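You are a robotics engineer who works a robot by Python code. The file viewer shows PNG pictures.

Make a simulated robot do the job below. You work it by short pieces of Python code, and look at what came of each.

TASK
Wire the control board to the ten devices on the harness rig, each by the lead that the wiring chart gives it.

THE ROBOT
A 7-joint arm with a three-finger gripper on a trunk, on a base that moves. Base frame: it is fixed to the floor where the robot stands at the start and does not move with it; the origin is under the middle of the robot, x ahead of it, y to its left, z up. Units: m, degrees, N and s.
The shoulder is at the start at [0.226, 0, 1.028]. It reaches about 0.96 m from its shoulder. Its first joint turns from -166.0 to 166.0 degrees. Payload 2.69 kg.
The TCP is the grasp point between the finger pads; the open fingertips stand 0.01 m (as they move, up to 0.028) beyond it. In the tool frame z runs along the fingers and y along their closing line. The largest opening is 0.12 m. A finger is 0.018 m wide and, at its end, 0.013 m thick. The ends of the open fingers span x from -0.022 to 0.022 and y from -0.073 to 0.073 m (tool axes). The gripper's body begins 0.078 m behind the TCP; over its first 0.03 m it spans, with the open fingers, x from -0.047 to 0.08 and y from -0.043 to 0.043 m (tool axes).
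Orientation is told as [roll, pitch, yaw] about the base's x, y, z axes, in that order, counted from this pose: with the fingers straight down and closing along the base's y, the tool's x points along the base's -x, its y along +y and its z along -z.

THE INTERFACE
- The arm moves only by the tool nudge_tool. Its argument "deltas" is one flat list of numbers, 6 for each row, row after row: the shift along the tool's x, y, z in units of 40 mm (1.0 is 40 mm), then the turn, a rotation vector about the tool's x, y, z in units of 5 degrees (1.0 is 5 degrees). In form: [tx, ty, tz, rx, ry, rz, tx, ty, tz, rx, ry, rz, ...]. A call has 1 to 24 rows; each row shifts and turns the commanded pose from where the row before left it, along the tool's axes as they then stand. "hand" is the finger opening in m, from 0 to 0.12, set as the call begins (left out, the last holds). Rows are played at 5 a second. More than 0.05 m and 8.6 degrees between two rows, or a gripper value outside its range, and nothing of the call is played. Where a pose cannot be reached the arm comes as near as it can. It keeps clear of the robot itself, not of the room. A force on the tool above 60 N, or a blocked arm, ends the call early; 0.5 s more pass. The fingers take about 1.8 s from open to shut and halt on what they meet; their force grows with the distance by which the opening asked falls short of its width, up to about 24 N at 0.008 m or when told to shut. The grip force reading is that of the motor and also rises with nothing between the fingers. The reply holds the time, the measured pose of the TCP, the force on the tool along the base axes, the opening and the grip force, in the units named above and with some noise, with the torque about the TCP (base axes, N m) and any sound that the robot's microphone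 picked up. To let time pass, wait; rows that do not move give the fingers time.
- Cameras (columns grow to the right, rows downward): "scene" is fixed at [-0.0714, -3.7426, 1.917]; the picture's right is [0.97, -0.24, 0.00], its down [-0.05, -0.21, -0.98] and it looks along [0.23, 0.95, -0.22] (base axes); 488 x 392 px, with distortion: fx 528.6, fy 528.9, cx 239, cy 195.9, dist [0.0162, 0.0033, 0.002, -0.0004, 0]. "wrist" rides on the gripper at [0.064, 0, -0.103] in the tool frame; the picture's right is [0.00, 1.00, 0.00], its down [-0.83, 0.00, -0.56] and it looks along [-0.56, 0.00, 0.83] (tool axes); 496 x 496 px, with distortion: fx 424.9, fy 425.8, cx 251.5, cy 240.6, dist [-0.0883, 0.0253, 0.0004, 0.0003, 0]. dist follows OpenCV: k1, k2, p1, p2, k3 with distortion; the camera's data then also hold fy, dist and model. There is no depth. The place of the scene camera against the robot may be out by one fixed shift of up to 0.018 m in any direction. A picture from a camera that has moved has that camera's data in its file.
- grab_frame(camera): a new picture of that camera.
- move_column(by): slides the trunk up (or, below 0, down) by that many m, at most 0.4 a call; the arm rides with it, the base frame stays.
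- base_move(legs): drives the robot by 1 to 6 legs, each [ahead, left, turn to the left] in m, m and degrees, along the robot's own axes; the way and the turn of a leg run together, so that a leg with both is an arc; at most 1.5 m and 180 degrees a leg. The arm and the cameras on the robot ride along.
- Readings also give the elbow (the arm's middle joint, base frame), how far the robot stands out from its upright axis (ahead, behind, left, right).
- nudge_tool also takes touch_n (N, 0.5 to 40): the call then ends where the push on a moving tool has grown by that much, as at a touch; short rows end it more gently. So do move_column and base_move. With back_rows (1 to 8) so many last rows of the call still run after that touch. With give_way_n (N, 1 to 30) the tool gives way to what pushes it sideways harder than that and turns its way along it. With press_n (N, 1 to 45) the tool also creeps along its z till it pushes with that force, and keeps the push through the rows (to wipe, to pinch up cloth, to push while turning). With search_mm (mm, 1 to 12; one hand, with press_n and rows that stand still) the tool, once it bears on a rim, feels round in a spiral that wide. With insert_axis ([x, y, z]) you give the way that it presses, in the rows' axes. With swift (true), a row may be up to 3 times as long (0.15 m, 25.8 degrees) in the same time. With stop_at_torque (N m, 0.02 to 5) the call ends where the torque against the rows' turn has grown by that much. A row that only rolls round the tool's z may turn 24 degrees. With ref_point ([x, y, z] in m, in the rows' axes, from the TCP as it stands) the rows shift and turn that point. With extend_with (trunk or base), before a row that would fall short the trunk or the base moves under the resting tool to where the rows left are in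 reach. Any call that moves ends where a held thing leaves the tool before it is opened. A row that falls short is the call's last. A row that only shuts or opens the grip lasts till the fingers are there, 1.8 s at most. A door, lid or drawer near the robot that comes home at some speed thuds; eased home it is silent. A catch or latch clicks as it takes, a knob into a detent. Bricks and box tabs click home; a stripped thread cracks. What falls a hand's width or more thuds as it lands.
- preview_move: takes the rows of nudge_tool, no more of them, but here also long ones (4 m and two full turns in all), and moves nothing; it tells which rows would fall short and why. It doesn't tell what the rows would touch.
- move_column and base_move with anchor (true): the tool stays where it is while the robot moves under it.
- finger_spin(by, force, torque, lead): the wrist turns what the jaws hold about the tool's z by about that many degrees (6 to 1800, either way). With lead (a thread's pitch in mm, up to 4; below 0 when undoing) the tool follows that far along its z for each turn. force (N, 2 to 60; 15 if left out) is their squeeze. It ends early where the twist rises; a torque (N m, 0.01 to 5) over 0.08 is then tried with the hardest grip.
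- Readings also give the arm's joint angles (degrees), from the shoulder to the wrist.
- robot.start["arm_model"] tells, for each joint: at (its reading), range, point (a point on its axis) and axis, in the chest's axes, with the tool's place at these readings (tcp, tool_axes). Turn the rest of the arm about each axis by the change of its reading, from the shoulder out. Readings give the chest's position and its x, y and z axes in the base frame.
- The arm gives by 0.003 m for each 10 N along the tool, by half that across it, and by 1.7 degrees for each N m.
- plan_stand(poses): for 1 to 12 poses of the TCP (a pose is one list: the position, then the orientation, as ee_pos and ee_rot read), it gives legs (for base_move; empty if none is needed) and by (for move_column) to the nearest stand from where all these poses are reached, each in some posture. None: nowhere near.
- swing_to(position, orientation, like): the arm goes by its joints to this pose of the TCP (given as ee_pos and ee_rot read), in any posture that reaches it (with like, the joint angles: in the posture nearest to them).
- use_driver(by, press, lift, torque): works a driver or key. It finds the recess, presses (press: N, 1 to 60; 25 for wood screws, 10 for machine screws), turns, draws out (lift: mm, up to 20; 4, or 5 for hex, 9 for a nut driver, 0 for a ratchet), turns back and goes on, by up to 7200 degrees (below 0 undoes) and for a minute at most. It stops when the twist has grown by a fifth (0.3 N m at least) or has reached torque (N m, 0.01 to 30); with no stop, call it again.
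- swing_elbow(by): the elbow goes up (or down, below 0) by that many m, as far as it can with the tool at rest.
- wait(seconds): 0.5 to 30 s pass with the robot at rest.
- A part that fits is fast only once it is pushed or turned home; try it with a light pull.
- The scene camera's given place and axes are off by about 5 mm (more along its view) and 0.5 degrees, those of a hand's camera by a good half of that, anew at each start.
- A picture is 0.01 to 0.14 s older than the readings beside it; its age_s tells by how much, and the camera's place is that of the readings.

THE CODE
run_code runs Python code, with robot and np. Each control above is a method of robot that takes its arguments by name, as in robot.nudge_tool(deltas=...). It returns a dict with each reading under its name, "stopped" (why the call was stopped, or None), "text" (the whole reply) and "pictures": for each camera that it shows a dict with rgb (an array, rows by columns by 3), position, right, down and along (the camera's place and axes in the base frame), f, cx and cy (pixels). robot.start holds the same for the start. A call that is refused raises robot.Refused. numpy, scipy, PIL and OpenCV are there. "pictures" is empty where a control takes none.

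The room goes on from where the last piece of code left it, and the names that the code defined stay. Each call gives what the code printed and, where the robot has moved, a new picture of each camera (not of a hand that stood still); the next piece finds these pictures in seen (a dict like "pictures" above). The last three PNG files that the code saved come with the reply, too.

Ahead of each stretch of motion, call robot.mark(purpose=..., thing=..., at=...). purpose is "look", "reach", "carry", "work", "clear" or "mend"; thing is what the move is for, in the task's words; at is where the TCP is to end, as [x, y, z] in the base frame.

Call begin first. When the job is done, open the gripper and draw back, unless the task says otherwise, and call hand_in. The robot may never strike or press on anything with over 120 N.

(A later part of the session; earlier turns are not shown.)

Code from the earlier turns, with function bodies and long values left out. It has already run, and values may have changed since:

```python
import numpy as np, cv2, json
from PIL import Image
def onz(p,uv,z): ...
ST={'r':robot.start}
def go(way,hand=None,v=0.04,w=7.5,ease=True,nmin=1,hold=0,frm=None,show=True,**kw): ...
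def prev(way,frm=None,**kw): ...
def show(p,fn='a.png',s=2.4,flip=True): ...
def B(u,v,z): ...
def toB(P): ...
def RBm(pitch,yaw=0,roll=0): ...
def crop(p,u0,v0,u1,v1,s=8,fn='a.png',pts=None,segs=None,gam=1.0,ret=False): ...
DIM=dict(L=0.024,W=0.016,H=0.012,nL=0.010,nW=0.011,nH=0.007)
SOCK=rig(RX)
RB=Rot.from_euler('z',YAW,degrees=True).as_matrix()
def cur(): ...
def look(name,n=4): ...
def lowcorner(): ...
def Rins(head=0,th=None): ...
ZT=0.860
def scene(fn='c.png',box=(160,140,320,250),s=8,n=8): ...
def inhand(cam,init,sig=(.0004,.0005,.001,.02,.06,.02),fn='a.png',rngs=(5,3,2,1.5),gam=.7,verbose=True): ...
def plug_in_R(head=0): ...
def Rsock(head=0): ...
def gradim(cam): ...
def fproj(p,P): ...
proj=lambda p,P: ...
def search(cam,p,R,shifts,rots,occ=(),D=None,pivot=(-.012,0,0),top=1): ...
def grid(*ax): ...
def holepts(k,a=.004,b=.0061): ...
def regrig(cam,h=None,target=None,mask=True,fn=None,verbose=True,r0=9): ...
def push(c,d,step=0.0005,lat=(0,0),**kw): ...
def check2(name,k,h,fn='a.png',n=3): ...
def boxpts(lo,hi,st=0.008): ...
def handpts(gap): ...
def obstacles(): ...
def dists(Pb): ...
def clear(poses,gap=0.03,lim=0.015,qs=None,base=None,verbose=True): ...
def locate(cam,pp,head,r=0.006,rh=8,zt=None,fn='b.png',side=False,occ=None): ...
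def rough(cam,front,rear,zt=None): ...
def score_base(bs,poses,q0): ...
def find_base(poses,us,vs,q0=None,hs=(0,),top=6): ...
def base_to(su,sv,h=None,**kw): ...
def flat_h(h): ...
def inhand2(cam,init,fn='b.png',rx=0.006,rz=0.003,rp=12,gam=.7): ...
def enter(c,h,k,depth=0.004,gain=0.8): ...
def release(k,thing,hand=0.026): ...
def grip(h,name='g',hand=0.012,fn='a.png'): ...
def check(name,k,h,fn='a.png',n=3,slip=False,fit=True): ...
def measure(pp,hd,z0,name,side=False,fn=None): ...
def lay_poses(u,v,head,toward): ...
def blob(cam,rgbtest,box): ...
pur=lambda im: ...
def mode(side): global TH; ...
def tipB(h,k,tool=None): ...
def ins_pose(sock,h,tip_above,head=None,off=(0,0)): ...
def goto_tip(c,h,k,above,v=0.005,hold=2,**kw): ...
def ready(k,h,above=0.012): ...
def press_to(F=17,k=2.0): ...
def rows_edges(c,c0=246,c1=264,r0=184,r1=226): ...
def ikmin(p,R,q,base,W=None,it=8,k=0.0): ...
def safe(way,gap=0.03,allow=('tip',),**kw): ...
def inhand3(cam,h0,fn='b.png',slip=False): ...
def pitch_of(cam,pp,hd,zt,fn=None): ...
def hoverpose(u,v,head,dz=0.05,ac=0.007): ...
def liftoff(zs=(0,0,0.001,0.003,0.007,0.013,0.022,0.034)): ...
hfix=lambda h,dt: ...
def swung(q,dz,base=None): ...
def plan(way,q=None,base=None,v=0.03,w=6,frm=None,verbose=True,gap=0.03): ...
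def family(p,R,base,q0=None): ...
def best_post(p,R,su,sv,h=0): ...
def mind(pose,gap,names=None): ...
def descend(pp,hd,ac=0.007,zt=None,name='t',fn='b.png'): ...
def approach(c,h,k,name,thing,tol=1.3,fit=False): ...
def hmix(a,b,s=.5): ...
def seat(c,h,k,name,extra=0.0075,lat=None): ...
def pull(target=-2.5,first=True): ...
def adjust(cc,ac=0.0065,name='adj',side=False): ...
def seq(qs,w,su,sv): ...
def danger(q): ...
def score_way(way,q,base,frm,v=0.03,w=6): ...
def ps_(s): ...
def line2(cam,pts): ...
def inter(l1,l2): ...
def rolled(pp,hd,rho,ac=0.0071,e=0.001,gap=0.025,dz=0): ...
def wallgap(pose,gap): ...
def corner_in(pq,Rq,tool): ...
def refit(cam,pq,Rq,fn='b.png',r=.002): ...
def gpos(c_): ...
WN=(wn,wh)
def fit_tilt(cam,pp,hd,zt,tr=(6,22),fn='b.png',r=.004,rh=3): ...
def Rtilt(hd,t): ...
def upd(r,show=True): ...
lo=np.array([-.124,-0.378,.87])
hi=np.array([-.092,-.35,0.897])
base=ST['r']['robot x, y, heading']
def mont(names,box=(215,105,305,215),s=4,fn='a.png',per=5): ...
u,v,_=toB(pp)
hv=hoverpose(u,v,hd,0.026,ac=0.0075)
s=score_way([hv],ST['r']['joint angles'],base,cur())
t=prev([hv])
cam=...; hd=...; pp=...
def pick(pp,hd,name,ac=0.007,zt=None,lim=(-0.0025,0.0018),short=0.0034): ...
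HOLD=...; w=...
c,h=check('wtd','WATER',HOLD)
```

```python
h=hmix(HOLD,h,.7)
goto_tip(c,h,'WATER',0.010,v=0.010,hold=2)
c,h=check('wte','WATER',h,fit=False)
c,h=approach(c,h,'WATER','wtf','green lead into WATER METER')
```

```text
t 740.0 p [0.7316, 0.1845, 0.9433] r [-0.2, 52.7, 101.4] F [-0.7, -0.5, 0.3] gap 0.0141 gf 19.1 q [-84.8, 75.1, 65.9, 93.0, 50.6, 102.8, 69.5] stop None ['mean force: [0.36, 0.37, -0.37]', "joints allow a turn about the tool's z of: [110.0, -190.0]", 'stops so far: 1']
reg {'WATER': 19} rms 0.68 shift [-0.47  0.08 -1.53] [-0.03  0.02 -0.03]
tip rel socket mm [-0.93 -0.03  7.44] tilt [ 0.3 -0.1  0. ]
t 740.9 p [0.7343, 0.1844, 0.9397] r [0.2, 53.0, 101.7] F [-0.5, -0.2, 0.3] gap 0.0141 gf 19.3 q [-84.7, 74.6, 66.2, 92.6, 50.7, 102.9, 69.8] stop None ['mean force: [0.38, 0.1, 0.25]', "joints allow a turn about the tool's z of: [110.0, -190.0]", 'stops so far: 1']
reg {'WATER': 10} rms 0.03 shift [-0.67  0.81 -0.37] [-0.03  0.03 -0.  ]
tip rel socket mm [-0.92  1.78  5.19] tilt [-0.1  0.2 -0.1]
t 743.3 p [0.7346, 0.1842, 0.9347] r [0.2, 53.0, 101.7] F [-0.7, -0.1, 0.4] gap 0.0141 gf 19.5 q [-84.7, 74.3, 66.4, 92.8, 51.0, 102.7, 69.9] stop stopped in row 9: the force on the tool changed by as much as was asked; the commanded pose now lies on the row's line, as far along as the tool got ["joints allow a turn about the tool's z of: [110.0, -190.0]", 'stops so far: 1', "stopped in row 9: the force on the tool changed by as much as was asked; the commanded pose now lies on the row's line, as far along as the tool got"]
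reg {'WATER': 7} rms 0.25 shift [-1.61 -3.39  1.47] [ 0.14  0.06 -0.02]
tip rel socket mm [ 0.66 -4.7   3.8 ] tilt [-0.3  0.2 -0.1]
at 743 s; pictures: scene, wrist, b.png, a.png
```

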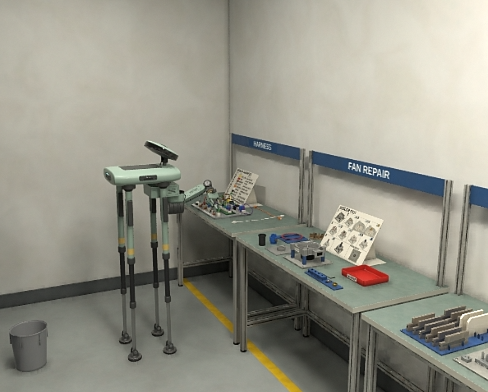

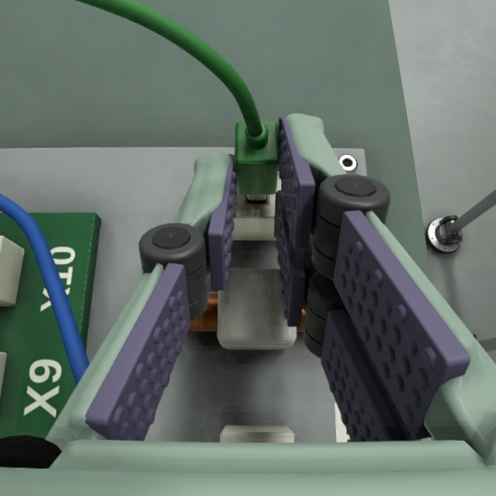

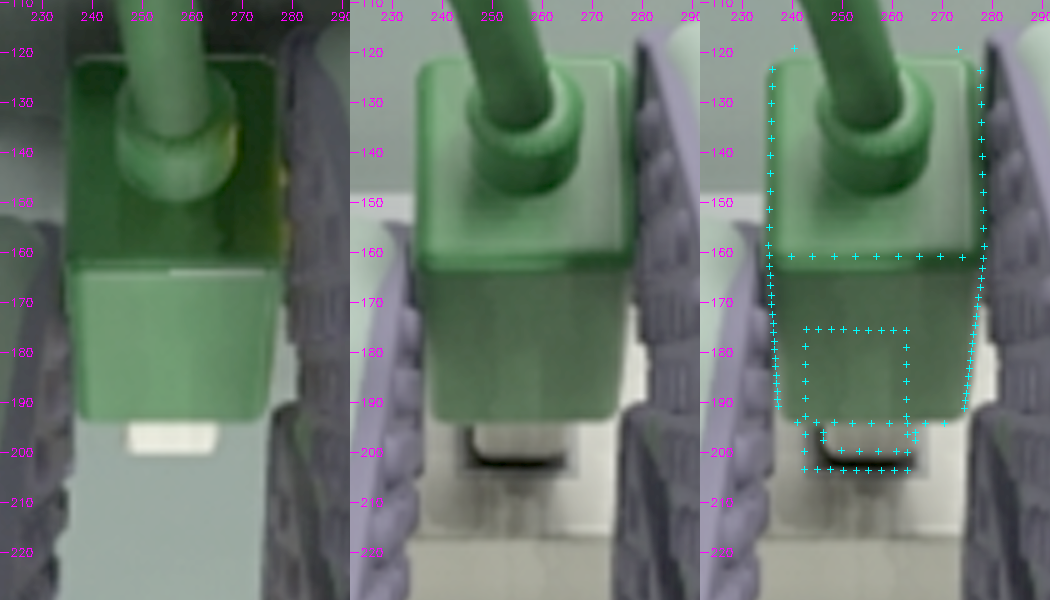

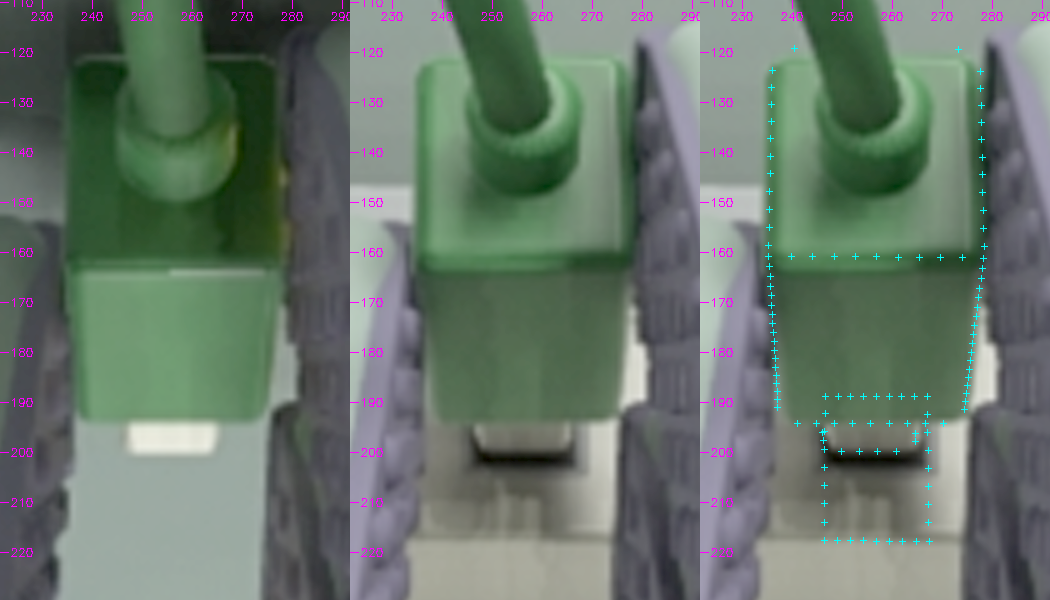

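```python
c['tool']=c['tool0'];print(tipB(h,'WATER',c['tool']))
c,ok=seat(c,h,'WATER','wts',lat=(0,0.0003),extra=0.0065)
```

```text
(array([ 2.4382, -0.9662,  2.1688]), array([-0.1502,  0.1465, -0.0532]))
t 747.4 p [0.7332, 0.1844, 0.9246] r [-0.5, 54.1, 101.1] F [-0.7, 0.6, 18.8] gap 0.0141 gf 20.0 q [-85.1, 72.7, 67.0, 92.6, 51.7, 102.5, 71.2] stop None ["joints allow a turn about the tool's z of: [110.0, -210.0]", 'heard: snap', 'stops so far: 1']
sank 11.6 mm
 up 9.0 mm -> 1.4 N []
 up 2.2 mm -> -5.4 N []
pull: rose 0.3 mm holds True
snapped True holds True
at 749 s; pictures: scene, wrist, a.png
```

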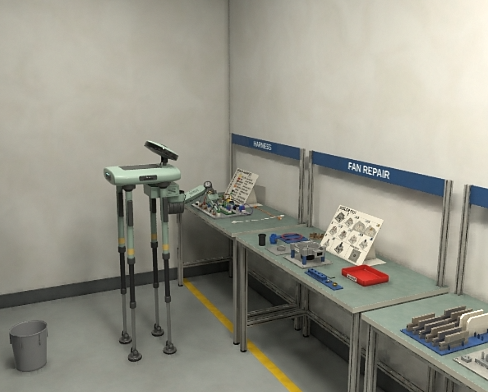

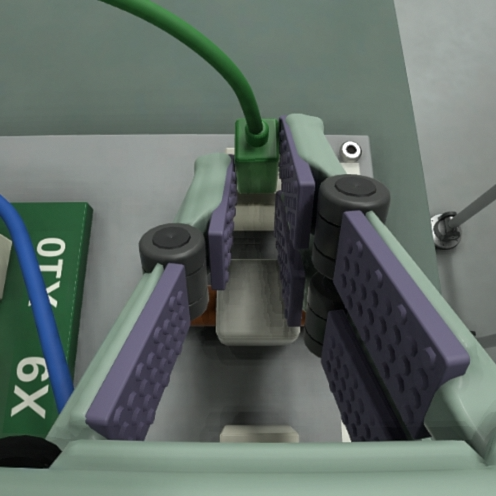

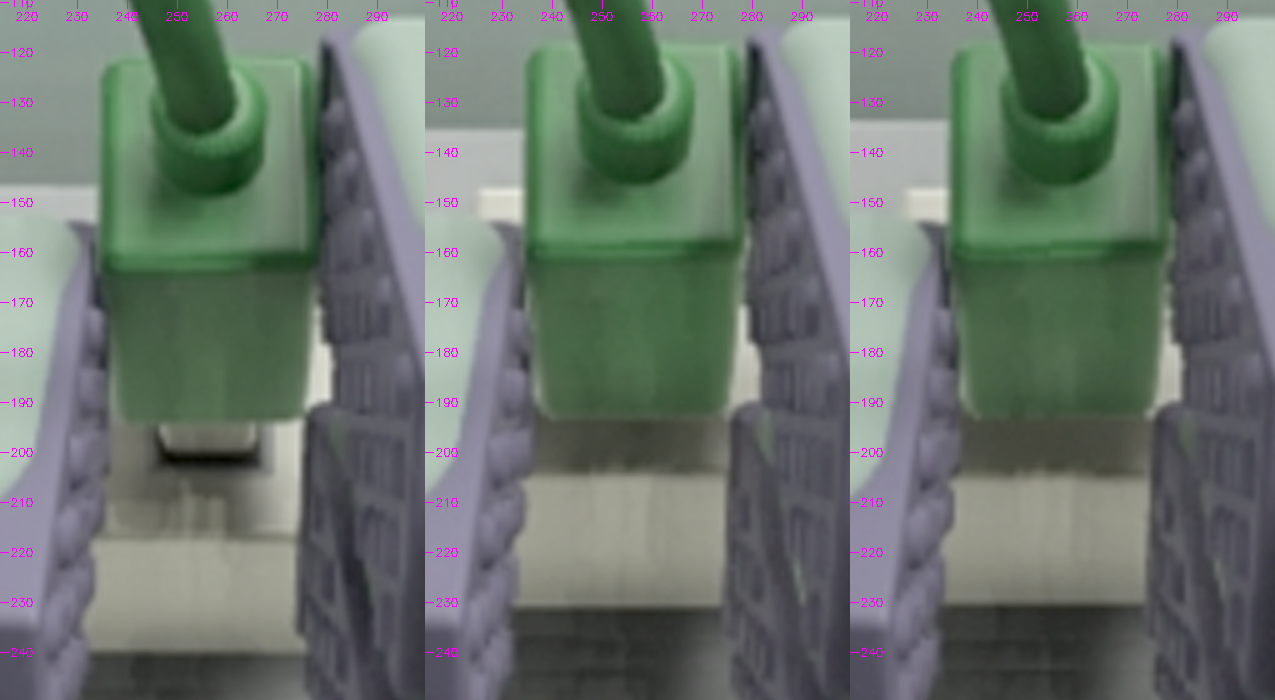

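```python
mode(False);TH=33;ST['head']=0
wn,wh=WN;hv=hoverpose(*toB(wn)[:2],wh,0.04)
p,R=cur();back=(p-R[:,2]*0.025+np.array([0,0,0.035]),R);q0=ST['r']['joint angles'];out=[]
for a,ra in [((-0.10,-0.39,1.035),(42,92)),((-0.08,-0.39,1.035),(40,100))]:
  for b,rb in [((-0.06,-0.50,1.03),(15,110)),((-0.03,-0.50,1.03),(10,125)),((-0.05,-0.52,1.025),(25,100)),((-0.02,-0.52,1.025),(20,115))]:
    for c_,rc in [((-0.04,-0.58,0.97),(-18,150)),((-0.03,-0.58,0.97),(-10,145))]:
        w=[back,(B(*a),RBm(*ra)),(B(*b),RBm(*rb)),(B(*c_),RBm(*rc)),hv]
        out.append((score_way(w,q0,base,cur(),v=.04,w=8),a,ra,b,rb,c_,rc,w))
out.sort(key=lambda x:(x[0][2]>.001,x[0][0]))
for o in out[:4]: print(o[1:7]);ps_(o[0])
scene(box=(195,175,275,230),s=14,n=12)
```

```text
((-0.08, -0.39, 1.035), (40, 100), (-0.02, -0.52, 1.025), (20, 115), (-0.03, -0.58, 0.97), (-10, 145))
  danger -5.5 margin 5.5 err 0.000 rows 19 [-35. 114. 104.  78.  42. 108. -42.] worst [-46. 119.]
((-0.1, -0.39, 1.035), (42, 92), (-0.02, -0.52, 1.025), (20, 115), (-0.03, -0.58, 0.97), (-10, 145))
  danger -5.3 margin 5.3 err 0.000 rows 19 [-35. 114. 104.  78.  42. 108. -42.] worst [-46. 119.]
((-0.08, -0.39, 1.035), (40, 100), (-0.03, -0.5, 1.03), (10, 125), (-0.03, -0.58, 0.97), (-10, 145))
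  danger -5.3 margin 5.4 err 0.000 rows 19 [-35. 114. 104.  78.  42. 108. -42.] worst [-67. 112.]
((-0.08, -0.39, 1.035), (40, 100), (-0.05, -0.52, 1.025), (25, 100), (-0.03, -0.58, 0.97), (-10, 145))
  danger -5.2 margin 5.2 err 0.000 rows 21 [-35. 114. 104.  78.  42. 107. -42.] worst [-45. 119.]
at 749 s; pictures: c.png
```

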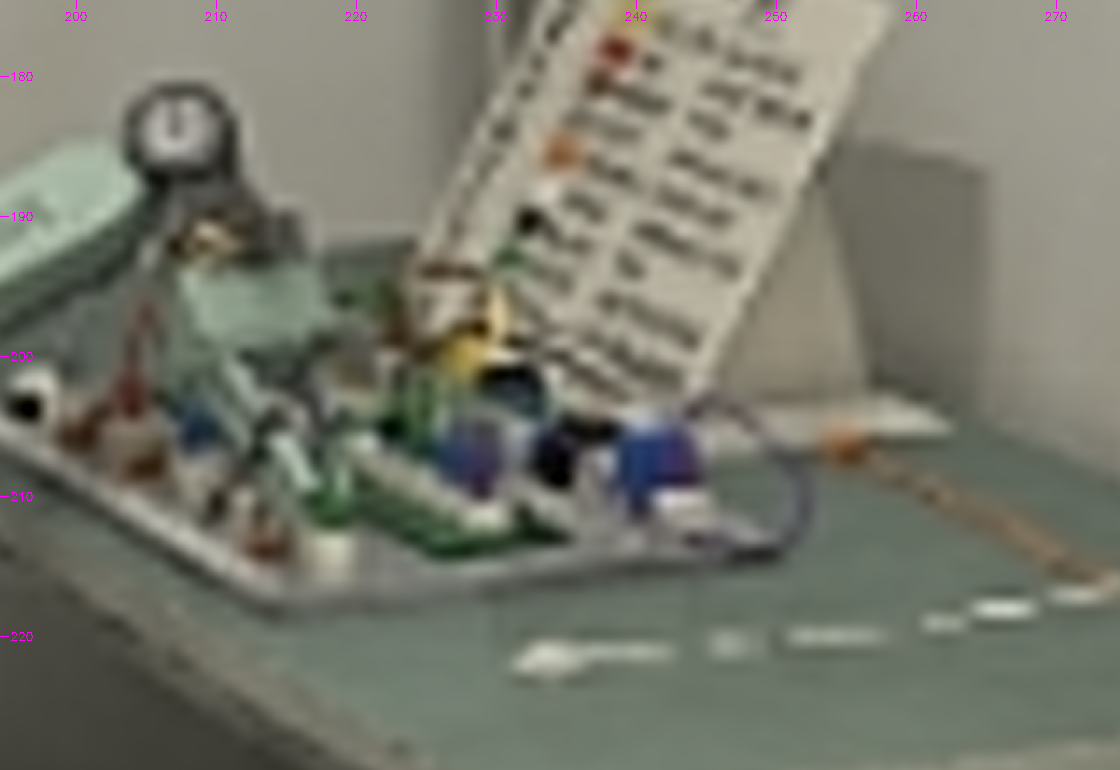

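```python
w=out[0][7]
release('WATER','green lead at WATER METER',hand=0.021)
r=go(w[:2],v=0.028,w=6)
cam=look('wt_done',3);show(cam,flip=False)
```

```text
t 750.2 p [0.735, 0.1835, 0.9253] r [0.6, 52.7, 101.6] F [-0.6, -0.5, -0.1] gap 0.0209 gf 0.0 q [-84.6, 73.6, 67.0, 92.7, 52.0, 103.0, 70.6] stop None ['mean force: [-0.12, 0.13, -0.12]', "joints allow a turn about the tool's z of: [110.0, -200.0]", 'stops so far: 1']
t 751.8 p [0.7642, 0.1818, 1.0364] r [0.1, 40.1, 111.7] F [0.1, -0.6, -0.2] gap 0.0209 gf 0.1 q [-82.4, 91.6, 63.4, 92.4, 49.8, 97.4, 57.1] stop None ["joints allow a turn about the tool's z of: [120.0, -110.0]", 'stops so far: 1']
at 752 s; pictures: scene, wrist, a.png
```

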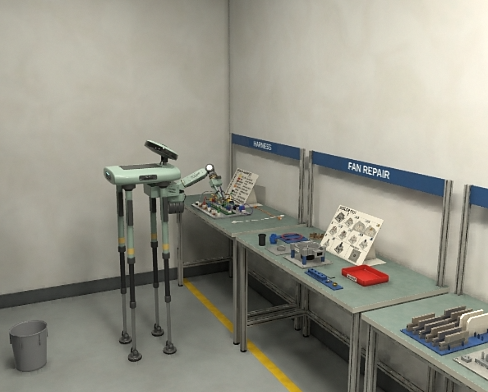

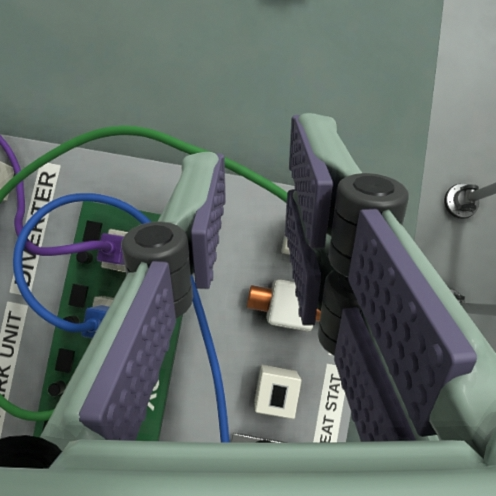

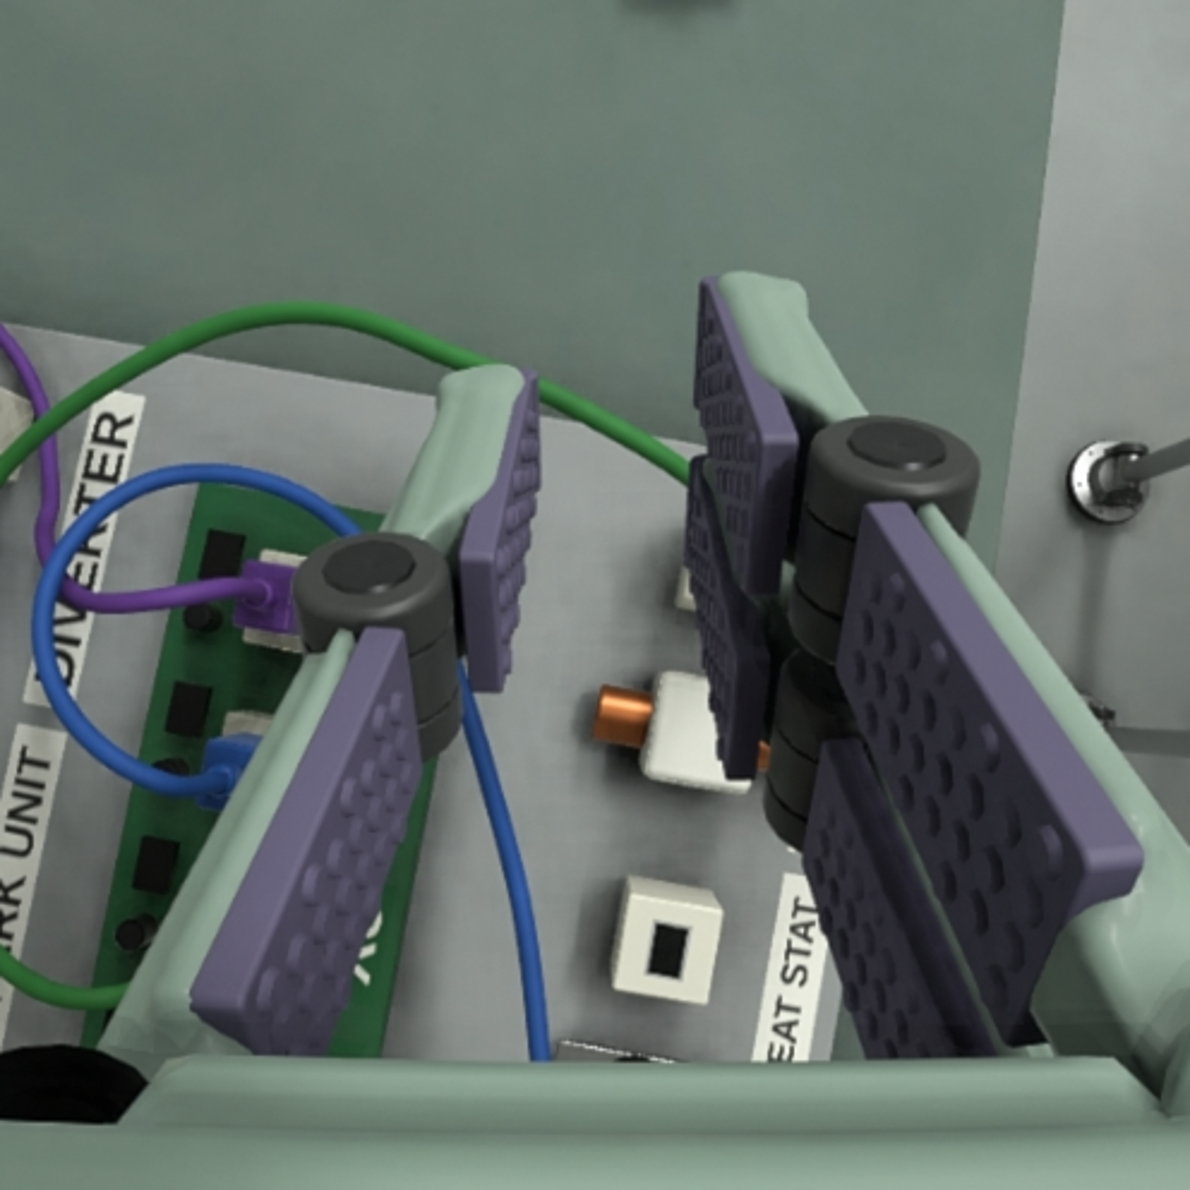

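```python
robot.mark(purpose='reach',thing='white lead',at=list(hoverpose(*toB(wn)[:2],wh,0)[0]))
w2=w[2:];s=score_way(w2,ST['r']['joint angles'],base,cur());ps_(s);res=plan(w2);t=prev(w2);print(t)
if s[0]<0 and t.startswith('every') and not [k for k in res if k[0]!='body']:
    r=go(w2,hand=0.03,v=0.032,w=7,hold=1)
    cam=look('wh0',3);pp,hd=locate(cam,wn,wh,r=0.007,rh=6);pitch_of(cam,pp,hd,ZT)
```

```text
danger -3.1 margin 3.1 err 0.000 rows 21 [-34. 115. 106.  78.  40. 106. -41.] worst [-46. 121.]
plan: err 0.000 margin 3 elbow z 1.06 elbow by body z 1.16 [-34. 115. 106.  78.  40. 106. -41.] rows 21 near {}
every row is in reach
t 755.9 p [0.8373, -0.022, 0.9327] r [0.0, -32.9, -167.4] F [-0.3, -0.4, 0.8] gap 0.0301 gf 0.1 q [-36.6, 110.4, 98.8, 79.7, 45.8, 109.6, -45.1] stop None ["joints allow a turn about the tool's z of: [220.0, -130.0]", 'stops so far: 1']
search score 0.643 [0.3691 0.3691 0.    ] (0, 0, np.float64(1.5))
fit n 112 rms 0.39 d [0.09 0.02 0.05] [-0.  -0.  -0.9] sd [0.13 0.05 0.1 ] [0.1 0.1 0.2] {}
plug at [-0.0706 -0.6041  0.8666] heading -178.0
search score 0.647 [-0.1  -0.01  0.  ] (0, np.float64(0.0), 0)
fit n 112 rms 0.39 d [0.08 0.01 0.08] [-0.   0.1 -0. ] sd [0.15 0.05 0.13] [0.2 0.4 0.2] {}
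tail up 0.1
at 756 s; pictures: scene, wrist, b.png
```

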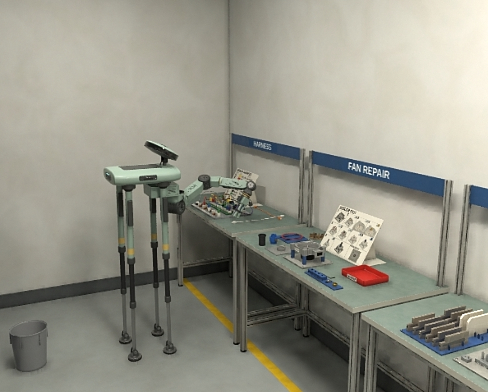

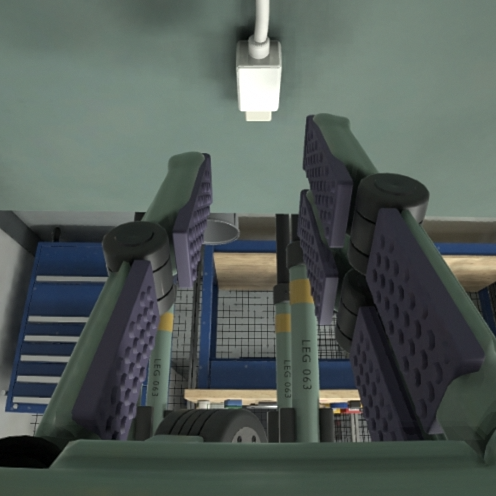

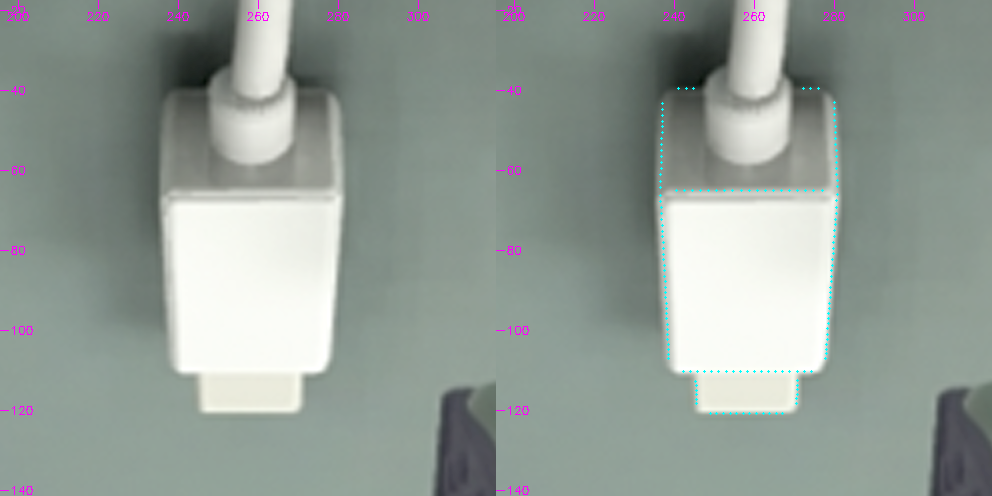

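```python
HOLD=pick(pp,hd,'wh',ac=0.0069,lim=(-0.0013,0.0008),short=0.0052)
if HOLD is not None:
    robot.mark(purpose='carry',thing='white lead to OVERHEAT STAT',at=list(ins_pose('OVER',HOLD,0.012)[0]))
    liftoff();h2=inhand3(look('whl',3),HOLD);HOLD=hmix(HOLD,h2,.5);TH=34
    print(mind(ins_pose('OVER',HOLD,-DIM['nL']),0.016))
    q0=ST['r']['joint angles']
    w=[(B(0.04,-0.60,1.04),RBm(5,182)),(B(0.17,-0.59,1.17),RBm(45,180)),(B(0.20,-0.57,1.27),Rins(-10))]
    s=score_way(w,q0,base,cur());ps_(s);print(prev(w)[:150]);plan(w,gap=0.016)
    for hh in (-45,-60,-75):
        L=lay_poses(0.13,-0.535,hh,toB(SOCK['OVER'])[:2]);print(hh);s2=score_way([L[0]],s[4],base,w[-1]);ps_(s2)
```

```text
t 759.5 p [0.8367, -0.0239, 0.8955] r [0.6, -32.9, -166.7] F [0.1, 0.6, 0.9] gap 0.0303 gf 0.5 q [-36.9, 107.4, 100.5, 81.4, 47.6, 106.1, -45.6] stop stopped in row 16: the force on the tool changed by as much as was asked; the commanded pose now lies on the row's line, as far along as the tool got ["joints allow a turn about the tool's z of: [220.0, -140.0]", 'stops so far: 1', "stopped in row 16: the force on the tool changed by as much as was asked; the commanded pose now lies on the row's line, as far along as the tool got"]
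corner [-0.0437 -0.6209  0.8598]
search score 0.575 [0.5 1.7 0. ] (0, 0, np.float64(0.5))
fit n 108 rms 0.34 d [-0.3  -0.1   0.07] [ 0.   0.  -0.2] sd [0.18 0.04 0.09] [0.1 0.1 0.2] {}
plug at [-0.0708 -0.6058  0.8661] heading -177.7
finger corner a,lat,h [8.4 1.1 7.2]
t 760.4 p [0.8383, -0.0234, 0.8959] r [0.5, -32.9, -166.7] F [0.6, -0.4, 0.1] gap 0.03 gf 0.0 q [-36.8, 107.3, 100.6, 80.9, 47.8, 106.3, -45.3] stop None ["joints allow a turn about the tool's z of: [220.0, -140.0]", 'stops so far: 1']
search score 0.566 [-0.1  0.8  0. ] (0, 0, np.float64(0.5))
fit n 108 rms 0.35 d [-0.06 -0.11  0.07] [0.  0.  0.1] sd [0.18 0.04 0.1 ] [0.1 0.1 0.2] {}
plug at [-0.0704 -0.6049  0.8666] heading -177.4
finger corner a,lat,h [ 6.4 -0.3  7.3]
t 761.5 p [0.8383, -0.0234, 0.8959] r [0.5, -32.9, -166.7] F [-0.4, -0.4, -0.5] gap 0.0158 gf 15.0 q [-36.8, 107.3, 100.6, 80.9, 47.8, 106.3, -45.3] stop None ['mean force: [-0.1, -0.24, 0.07]', "joints allow a turn about the tool's z of: [220.0, -140.0]", 'stops so far: 1']
search score 0.628 [ 0.  0. -0.] (0, np.float64(0.0), 0)
in hand [-5.33 -0.   38.21] tip [-13.54  -0.    43.56] turn [-0.   0.1  0. ] finger corner a,h [6.4 7.3] W 15.75
t 763.6 p [0.8369, -0.0222, 0.9299] r [0.5, -32.9, -166.7] F [0.7, 0.2, -0.5] gap 0.0158 gf 14.8 q [-36.9, 109.8, 98.7, 79.8, 45.6, 109.1, -45.8] stop None ["joints allow a turn about the tool's z of: [220.0, -130.0]", 'stops so far: 1']
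search score 0.590 [0.   0.   0.45] (0, np.float64(2.0), 0)
in hand [-5.36 -0.02 38.13] tip [-13.43  -0.02  43.69] turn [-0.1  1.5  0.1] finger corner a,h [6.4 6.8] W 15.51
{'socket OVER': ('tip', 0.7), 'dev OVER': ('tip', 14.5), 'dev WATER': ('tip', 16.0)}
  danger -0.0 margin 0.0 err 0.000 rows 18 [-44. 123.  74.  67.  86.  64. -25.] worst [-44. 124.]
every row is in reach
plan: err 0.000 margin 0 elbow z 1.15 elbow by body z 0.00 [-44. 123.  74.  67.  86.  64. -25.] rows 18 near {}
-45
  danger -2.2 margin 2.2 err 0.000 rows 7 [-64. 104.  52.  79.  62.  76.  18.] worst [-46. 122.]
-60
  danger -2.1 margin 2.1 err 0.000 rows 10 [-54. 104.  51.  59.  57.  89.  38.] worst [-45. 122.]
-75
  danger -2.2 margin 2.2 err 0.004 rows 12 [-36. 113.  54.  19.  56. 110.  63.] worst [-45. 122.]
at 764 s; pictures: scene, wrist, a.png, b.png
```

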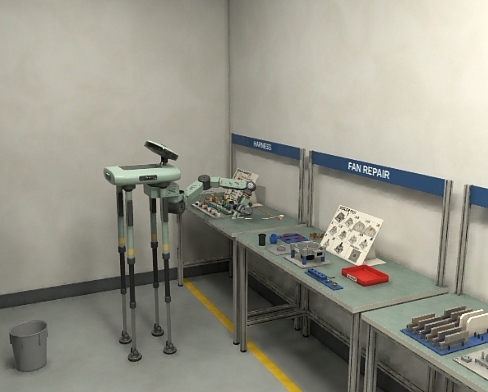

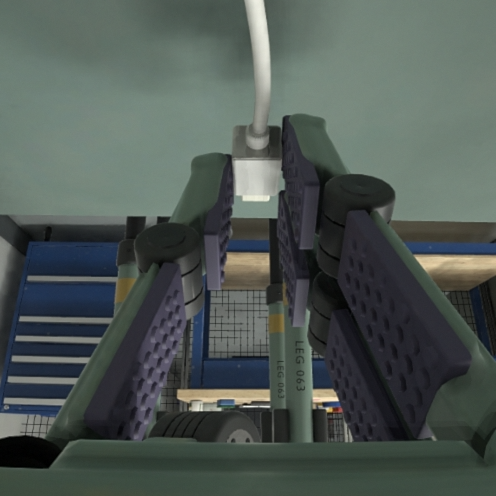

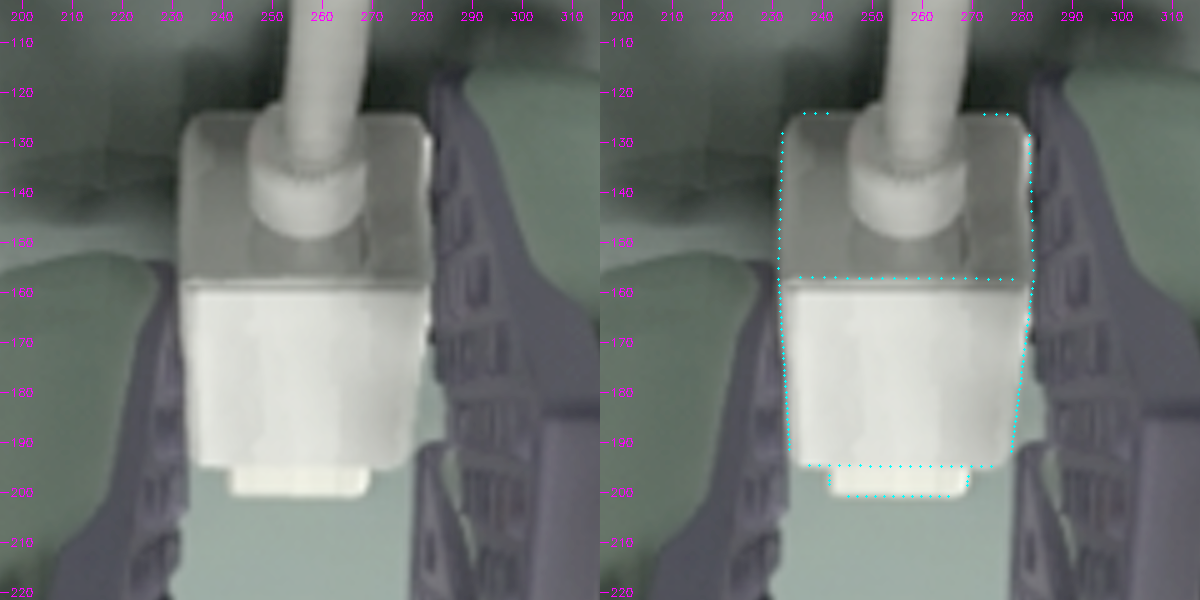

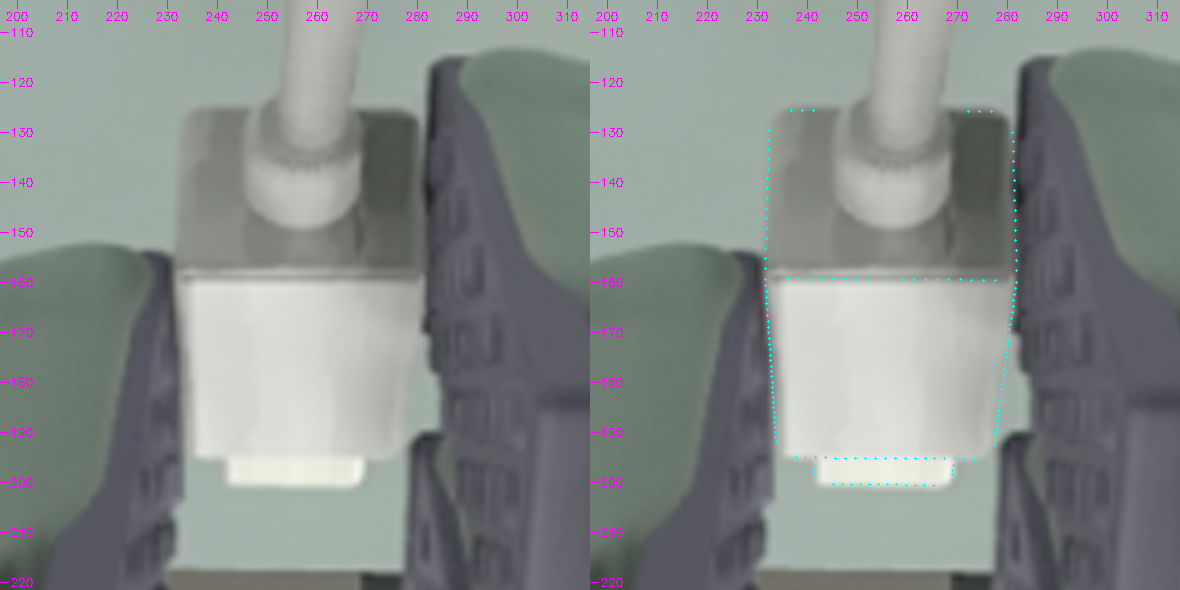

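```python
w=[(B(0.05,-0.60,1.035),RBm(5,182)),(B(0.18,-0.59,1.16),RBm(45,178)),(B(0.20,-0.56,1.27),Rins(-15))]
s=score_way(w,q0,base,cur());ps_(s);t=prev(w);print(t)
if t.startswith('every'):
    r=go(w,v=0.026,w=6,hold=1)
    cam=look('wh_up',2);h3=inhand3(cam,HOLD,fn=None)
    cam=look('wh_up2',1);crop(cam,190,240,300,340,9,'a.png',gam=.9)
    scene(box=(200,130,310,240),s=9)
```

```text
danger -0.0 margin 0.0 err 0.000 rows 18 [-45. 122.  73.  65.  81.  63. -16.] worst [-42. 124.]
every row is in reach
t 767.7 p [1.0706, 0.0681, 1.2697] r [-0.7, 55.7, 175.9] F [0.3, 0.4, 0.6] gap 0.0158 gf 14.8 q [-40.7, 113.0, 59.1, 65.6, 96.2, 73.2, -16.7] stop None ["joints allow a turn about the tool's z of: [180.0, -160.0]", 'stops so far: 1']
search score 0.403 [0.   0.   0.15] (0, np.float64(2.0), 0)
in hand [-5.18  0.   38.37] tip [-13.15   0.01  44.07] turn [-0.   1.6 -0. ] finger corner a,h [6.4 6.7] W 15.54
at 772 s; pictures: scene, wrist, a.png, c.png
```

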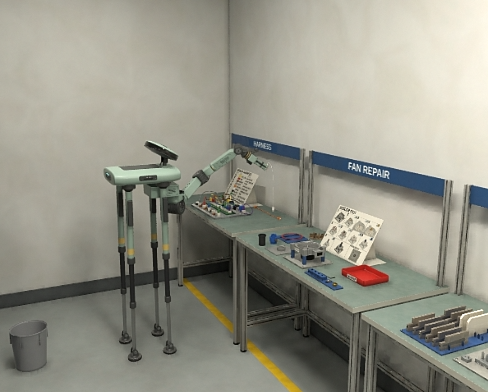

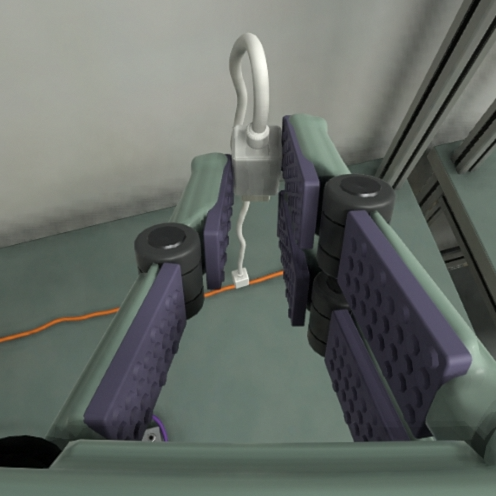

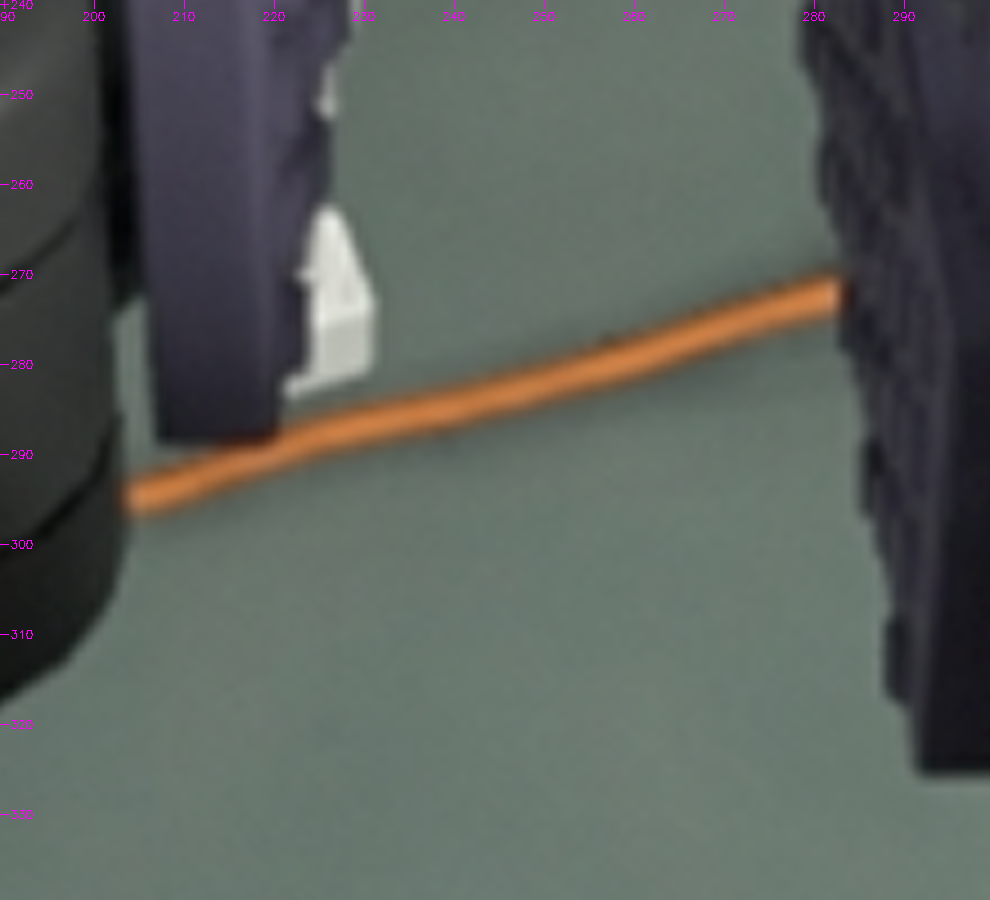

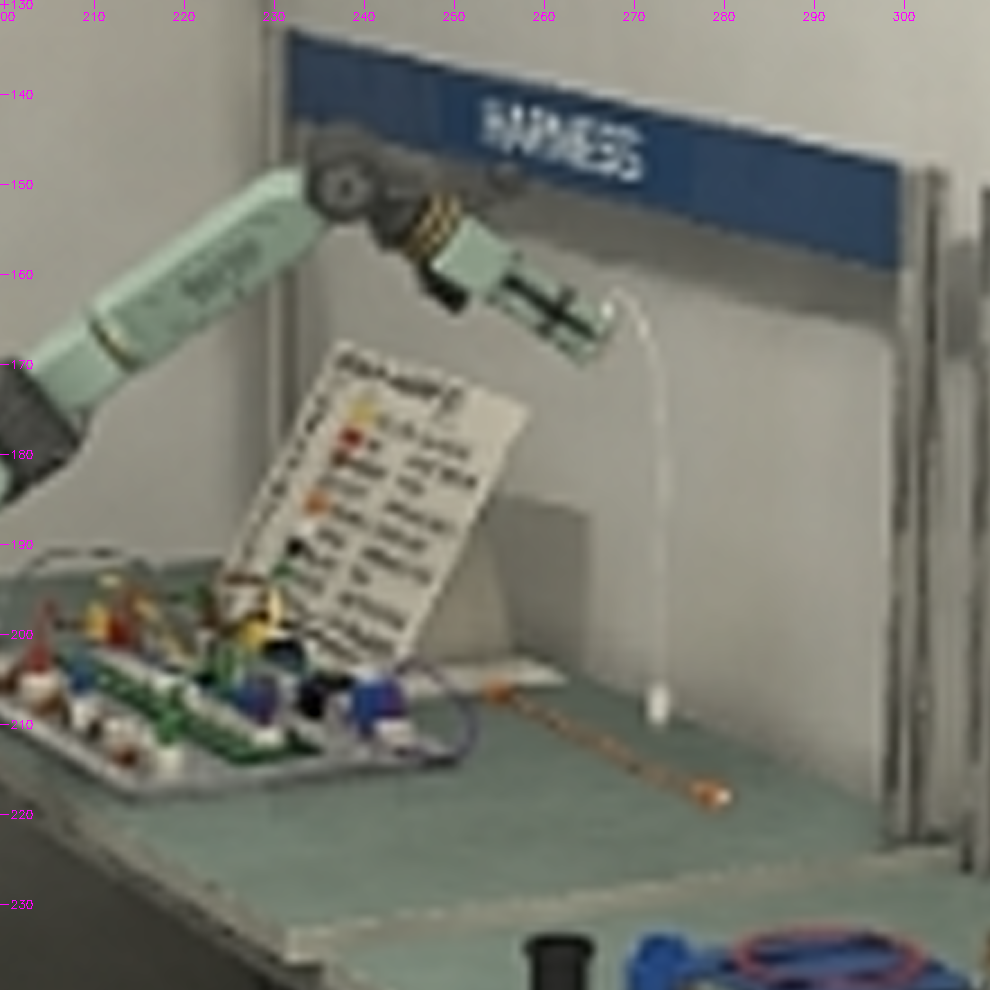

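```python
HOLD=hmix(HOLD,h3,.3)
L=lay_poses(0.13,-0.55,-55,toB(SOCK['OVER'])[:2])
t=prev([L[0]]);print(t)
if t.startswith('every'):
    r=go([L[0]],v=0.018,w=4,hold=2)
    cam=look('wh_L0',1);crop(cam,190,230,300,330,9,'a.png',gam=.9)
```

```text
every row is in reach
t 774.8 p [0.9383, 0.1224, 1.2331] r [0.6, 56.1, 136.8] F [0.1, 1.1, -0.6] gap 0.0158 gf 15.0 q [-52.8, 97.5, 40.5, 69.0, 69.8, 90.5, 25.5] stop None ['mean force: [-0.14, 0.1, -0.48]', "joints allow a turn about the tool's z of: [140.0, -220.0]", 'stops so far: 1']
at 775 s; pictures: scene, wrist, a.png
```

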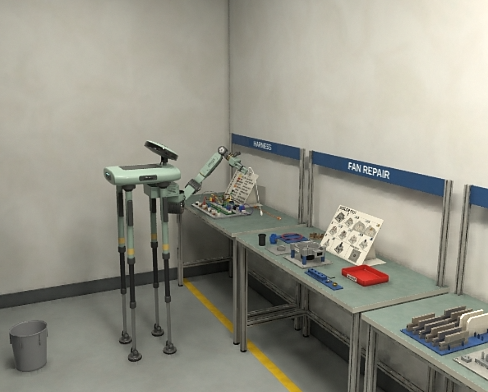

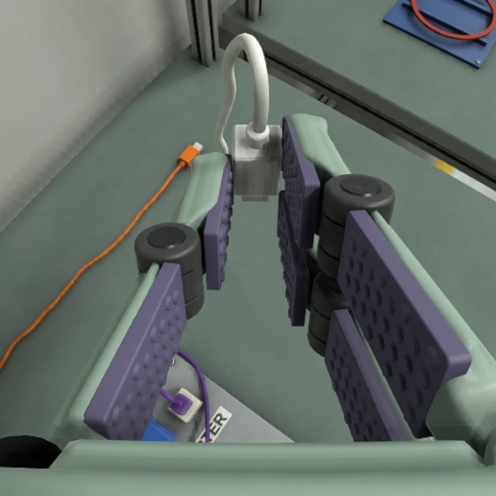

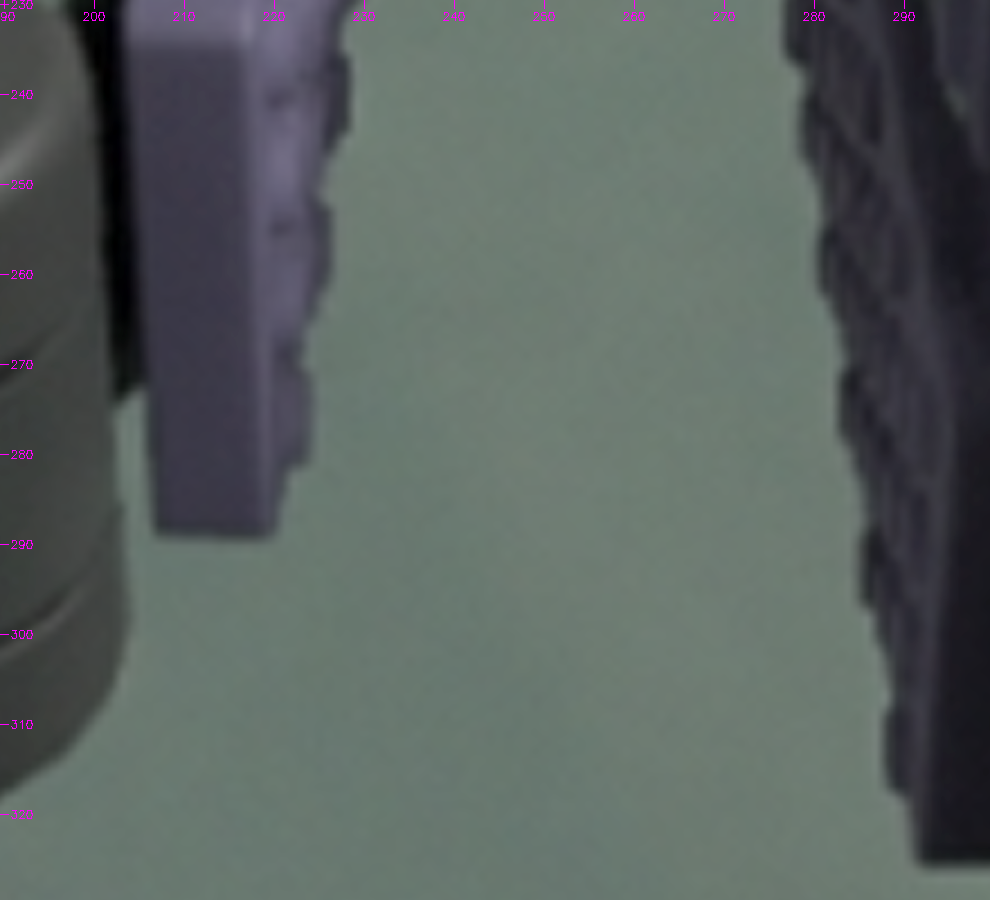

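```python
cams=[look('tmp',1) for i in range(12)]
ims=[crop(x,200,240,290,320,4,None,ret=True,gam=.9) for x in cams]
Image.fromarray(np.vstack([np.hstack(ims[i:i+4]) for i in (0,4,8)])).save('a.png')
```

```text
at 780 s; pictures: a.png
```

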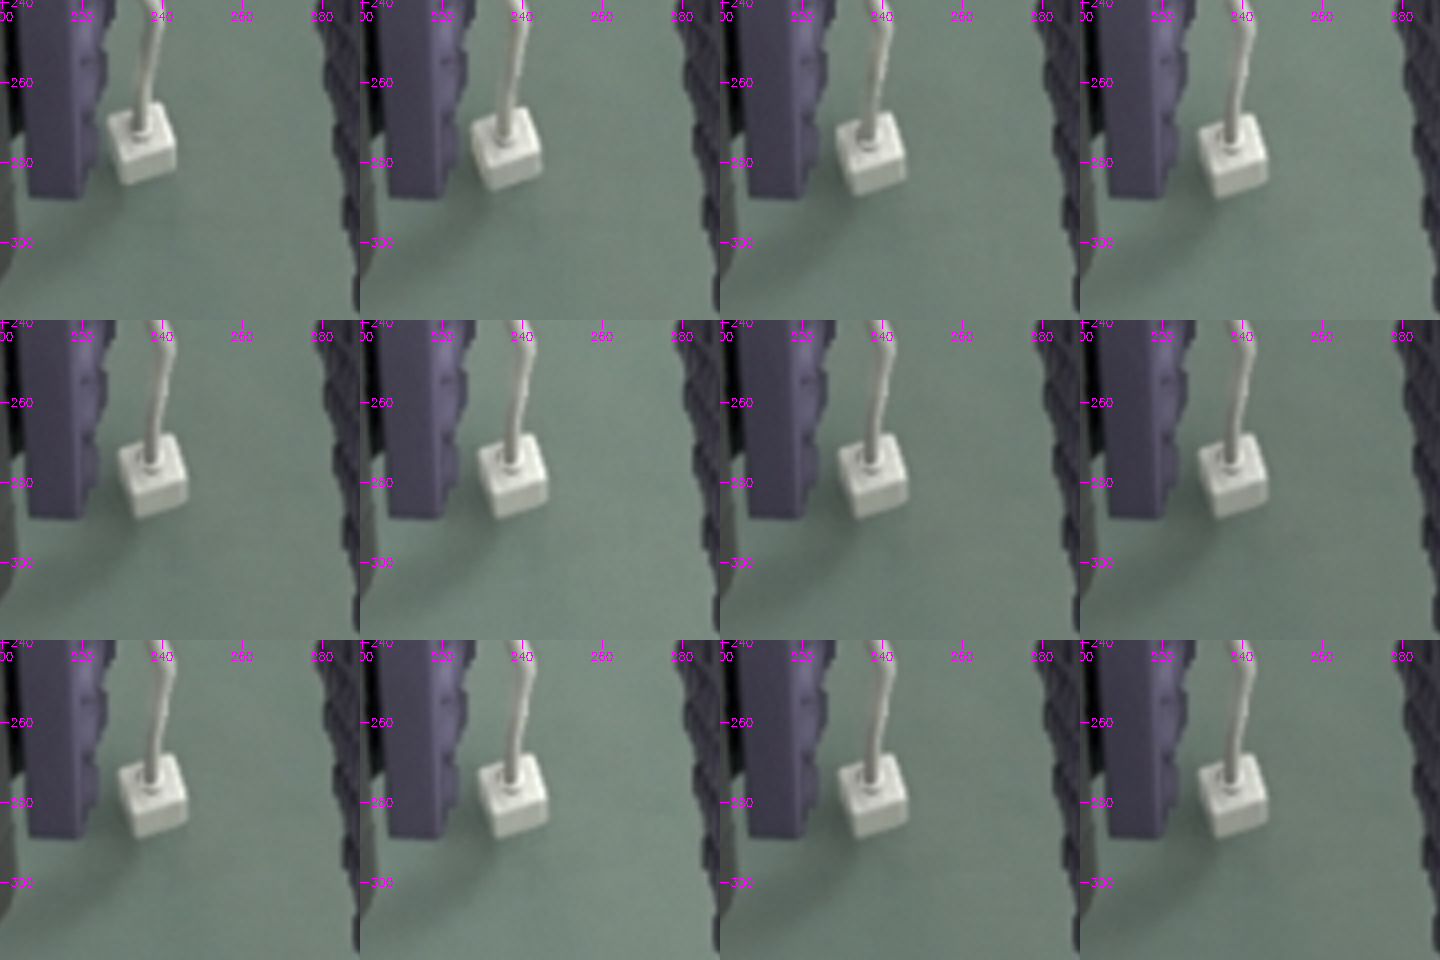

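```python
hp_=toB(onz(cams[-1],[(238,281)],0.915))[0];print(hp_)
wayC=[(L[0][0]+RB@[-.002,.002,-.045],L[0][1]),(L[2][0]-[0,0,.01],L[2][1]),(B(-0.085,-0.352,1.07),Rins(-28)),ready('OVER',HOLD)[0]]
s=score_way(wayC+[ins_pose('OVER',HOLD,-0.012)],ST['r']['joint angles'],base,cur());ps_(s)
if safe(wayC,gap=0.016):
    r=go(wayC,v=0.022,w=5,hold=2)
    c,h=check('ova','OVER',HOLD)
    scene(box=(195,175,295,230),s=12,n=8)
```

```text
[ 0.1377 -0.5395  0.915 ]
  danger -27.1 margin 6.4 err 0.000 rows 18 [-111.   46.   62.  141.  115.   83.   -8.] worst [-53.  96.]
plan: err 0.000 margin 8 elbow z 0.84 elbow by body z 1.01 [-106.   55.   54.  139.  108.   85.  -14.] rows 16 near {}
t 784.1 p [0.691, 0.246, 0.9717] r [0.4, 55.9, -168.0] F [0.4, -0.3, -0.4] gap 0.0158 gf 14.9 q [-105.6, 52.7, 52.6, 139.2, 108.7, 86.5, -12.5] stop None ['mean force: [0.41, 0.21, -0.83]', "joints allow a turn about the tool's z of: [190.0, -170.0]", 'stops so far: 1']
search score 0.521 [0.   0.   0.45] (0, np.float64(0.5), 0)
in hand [-5.48 -0.08 38.  ] tip [-13.52  -0.09  43.59] turn [-0.   0.8  0. ] finger corner a,h [6.4 6.5] W 15.51
reg {'X5': 25, 'X6': 40, 'OVER': 40} rms 0.21 shift [-2.07 -1.54 -1.  ] [ 0.   -0.21 -0.07]
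tip rel socket mm [-1.98 -0.94 37.41] tilt [-0.1 -0.9  0. ]
at 785 s; pictures: scene, wrist, a.png, c.png
```

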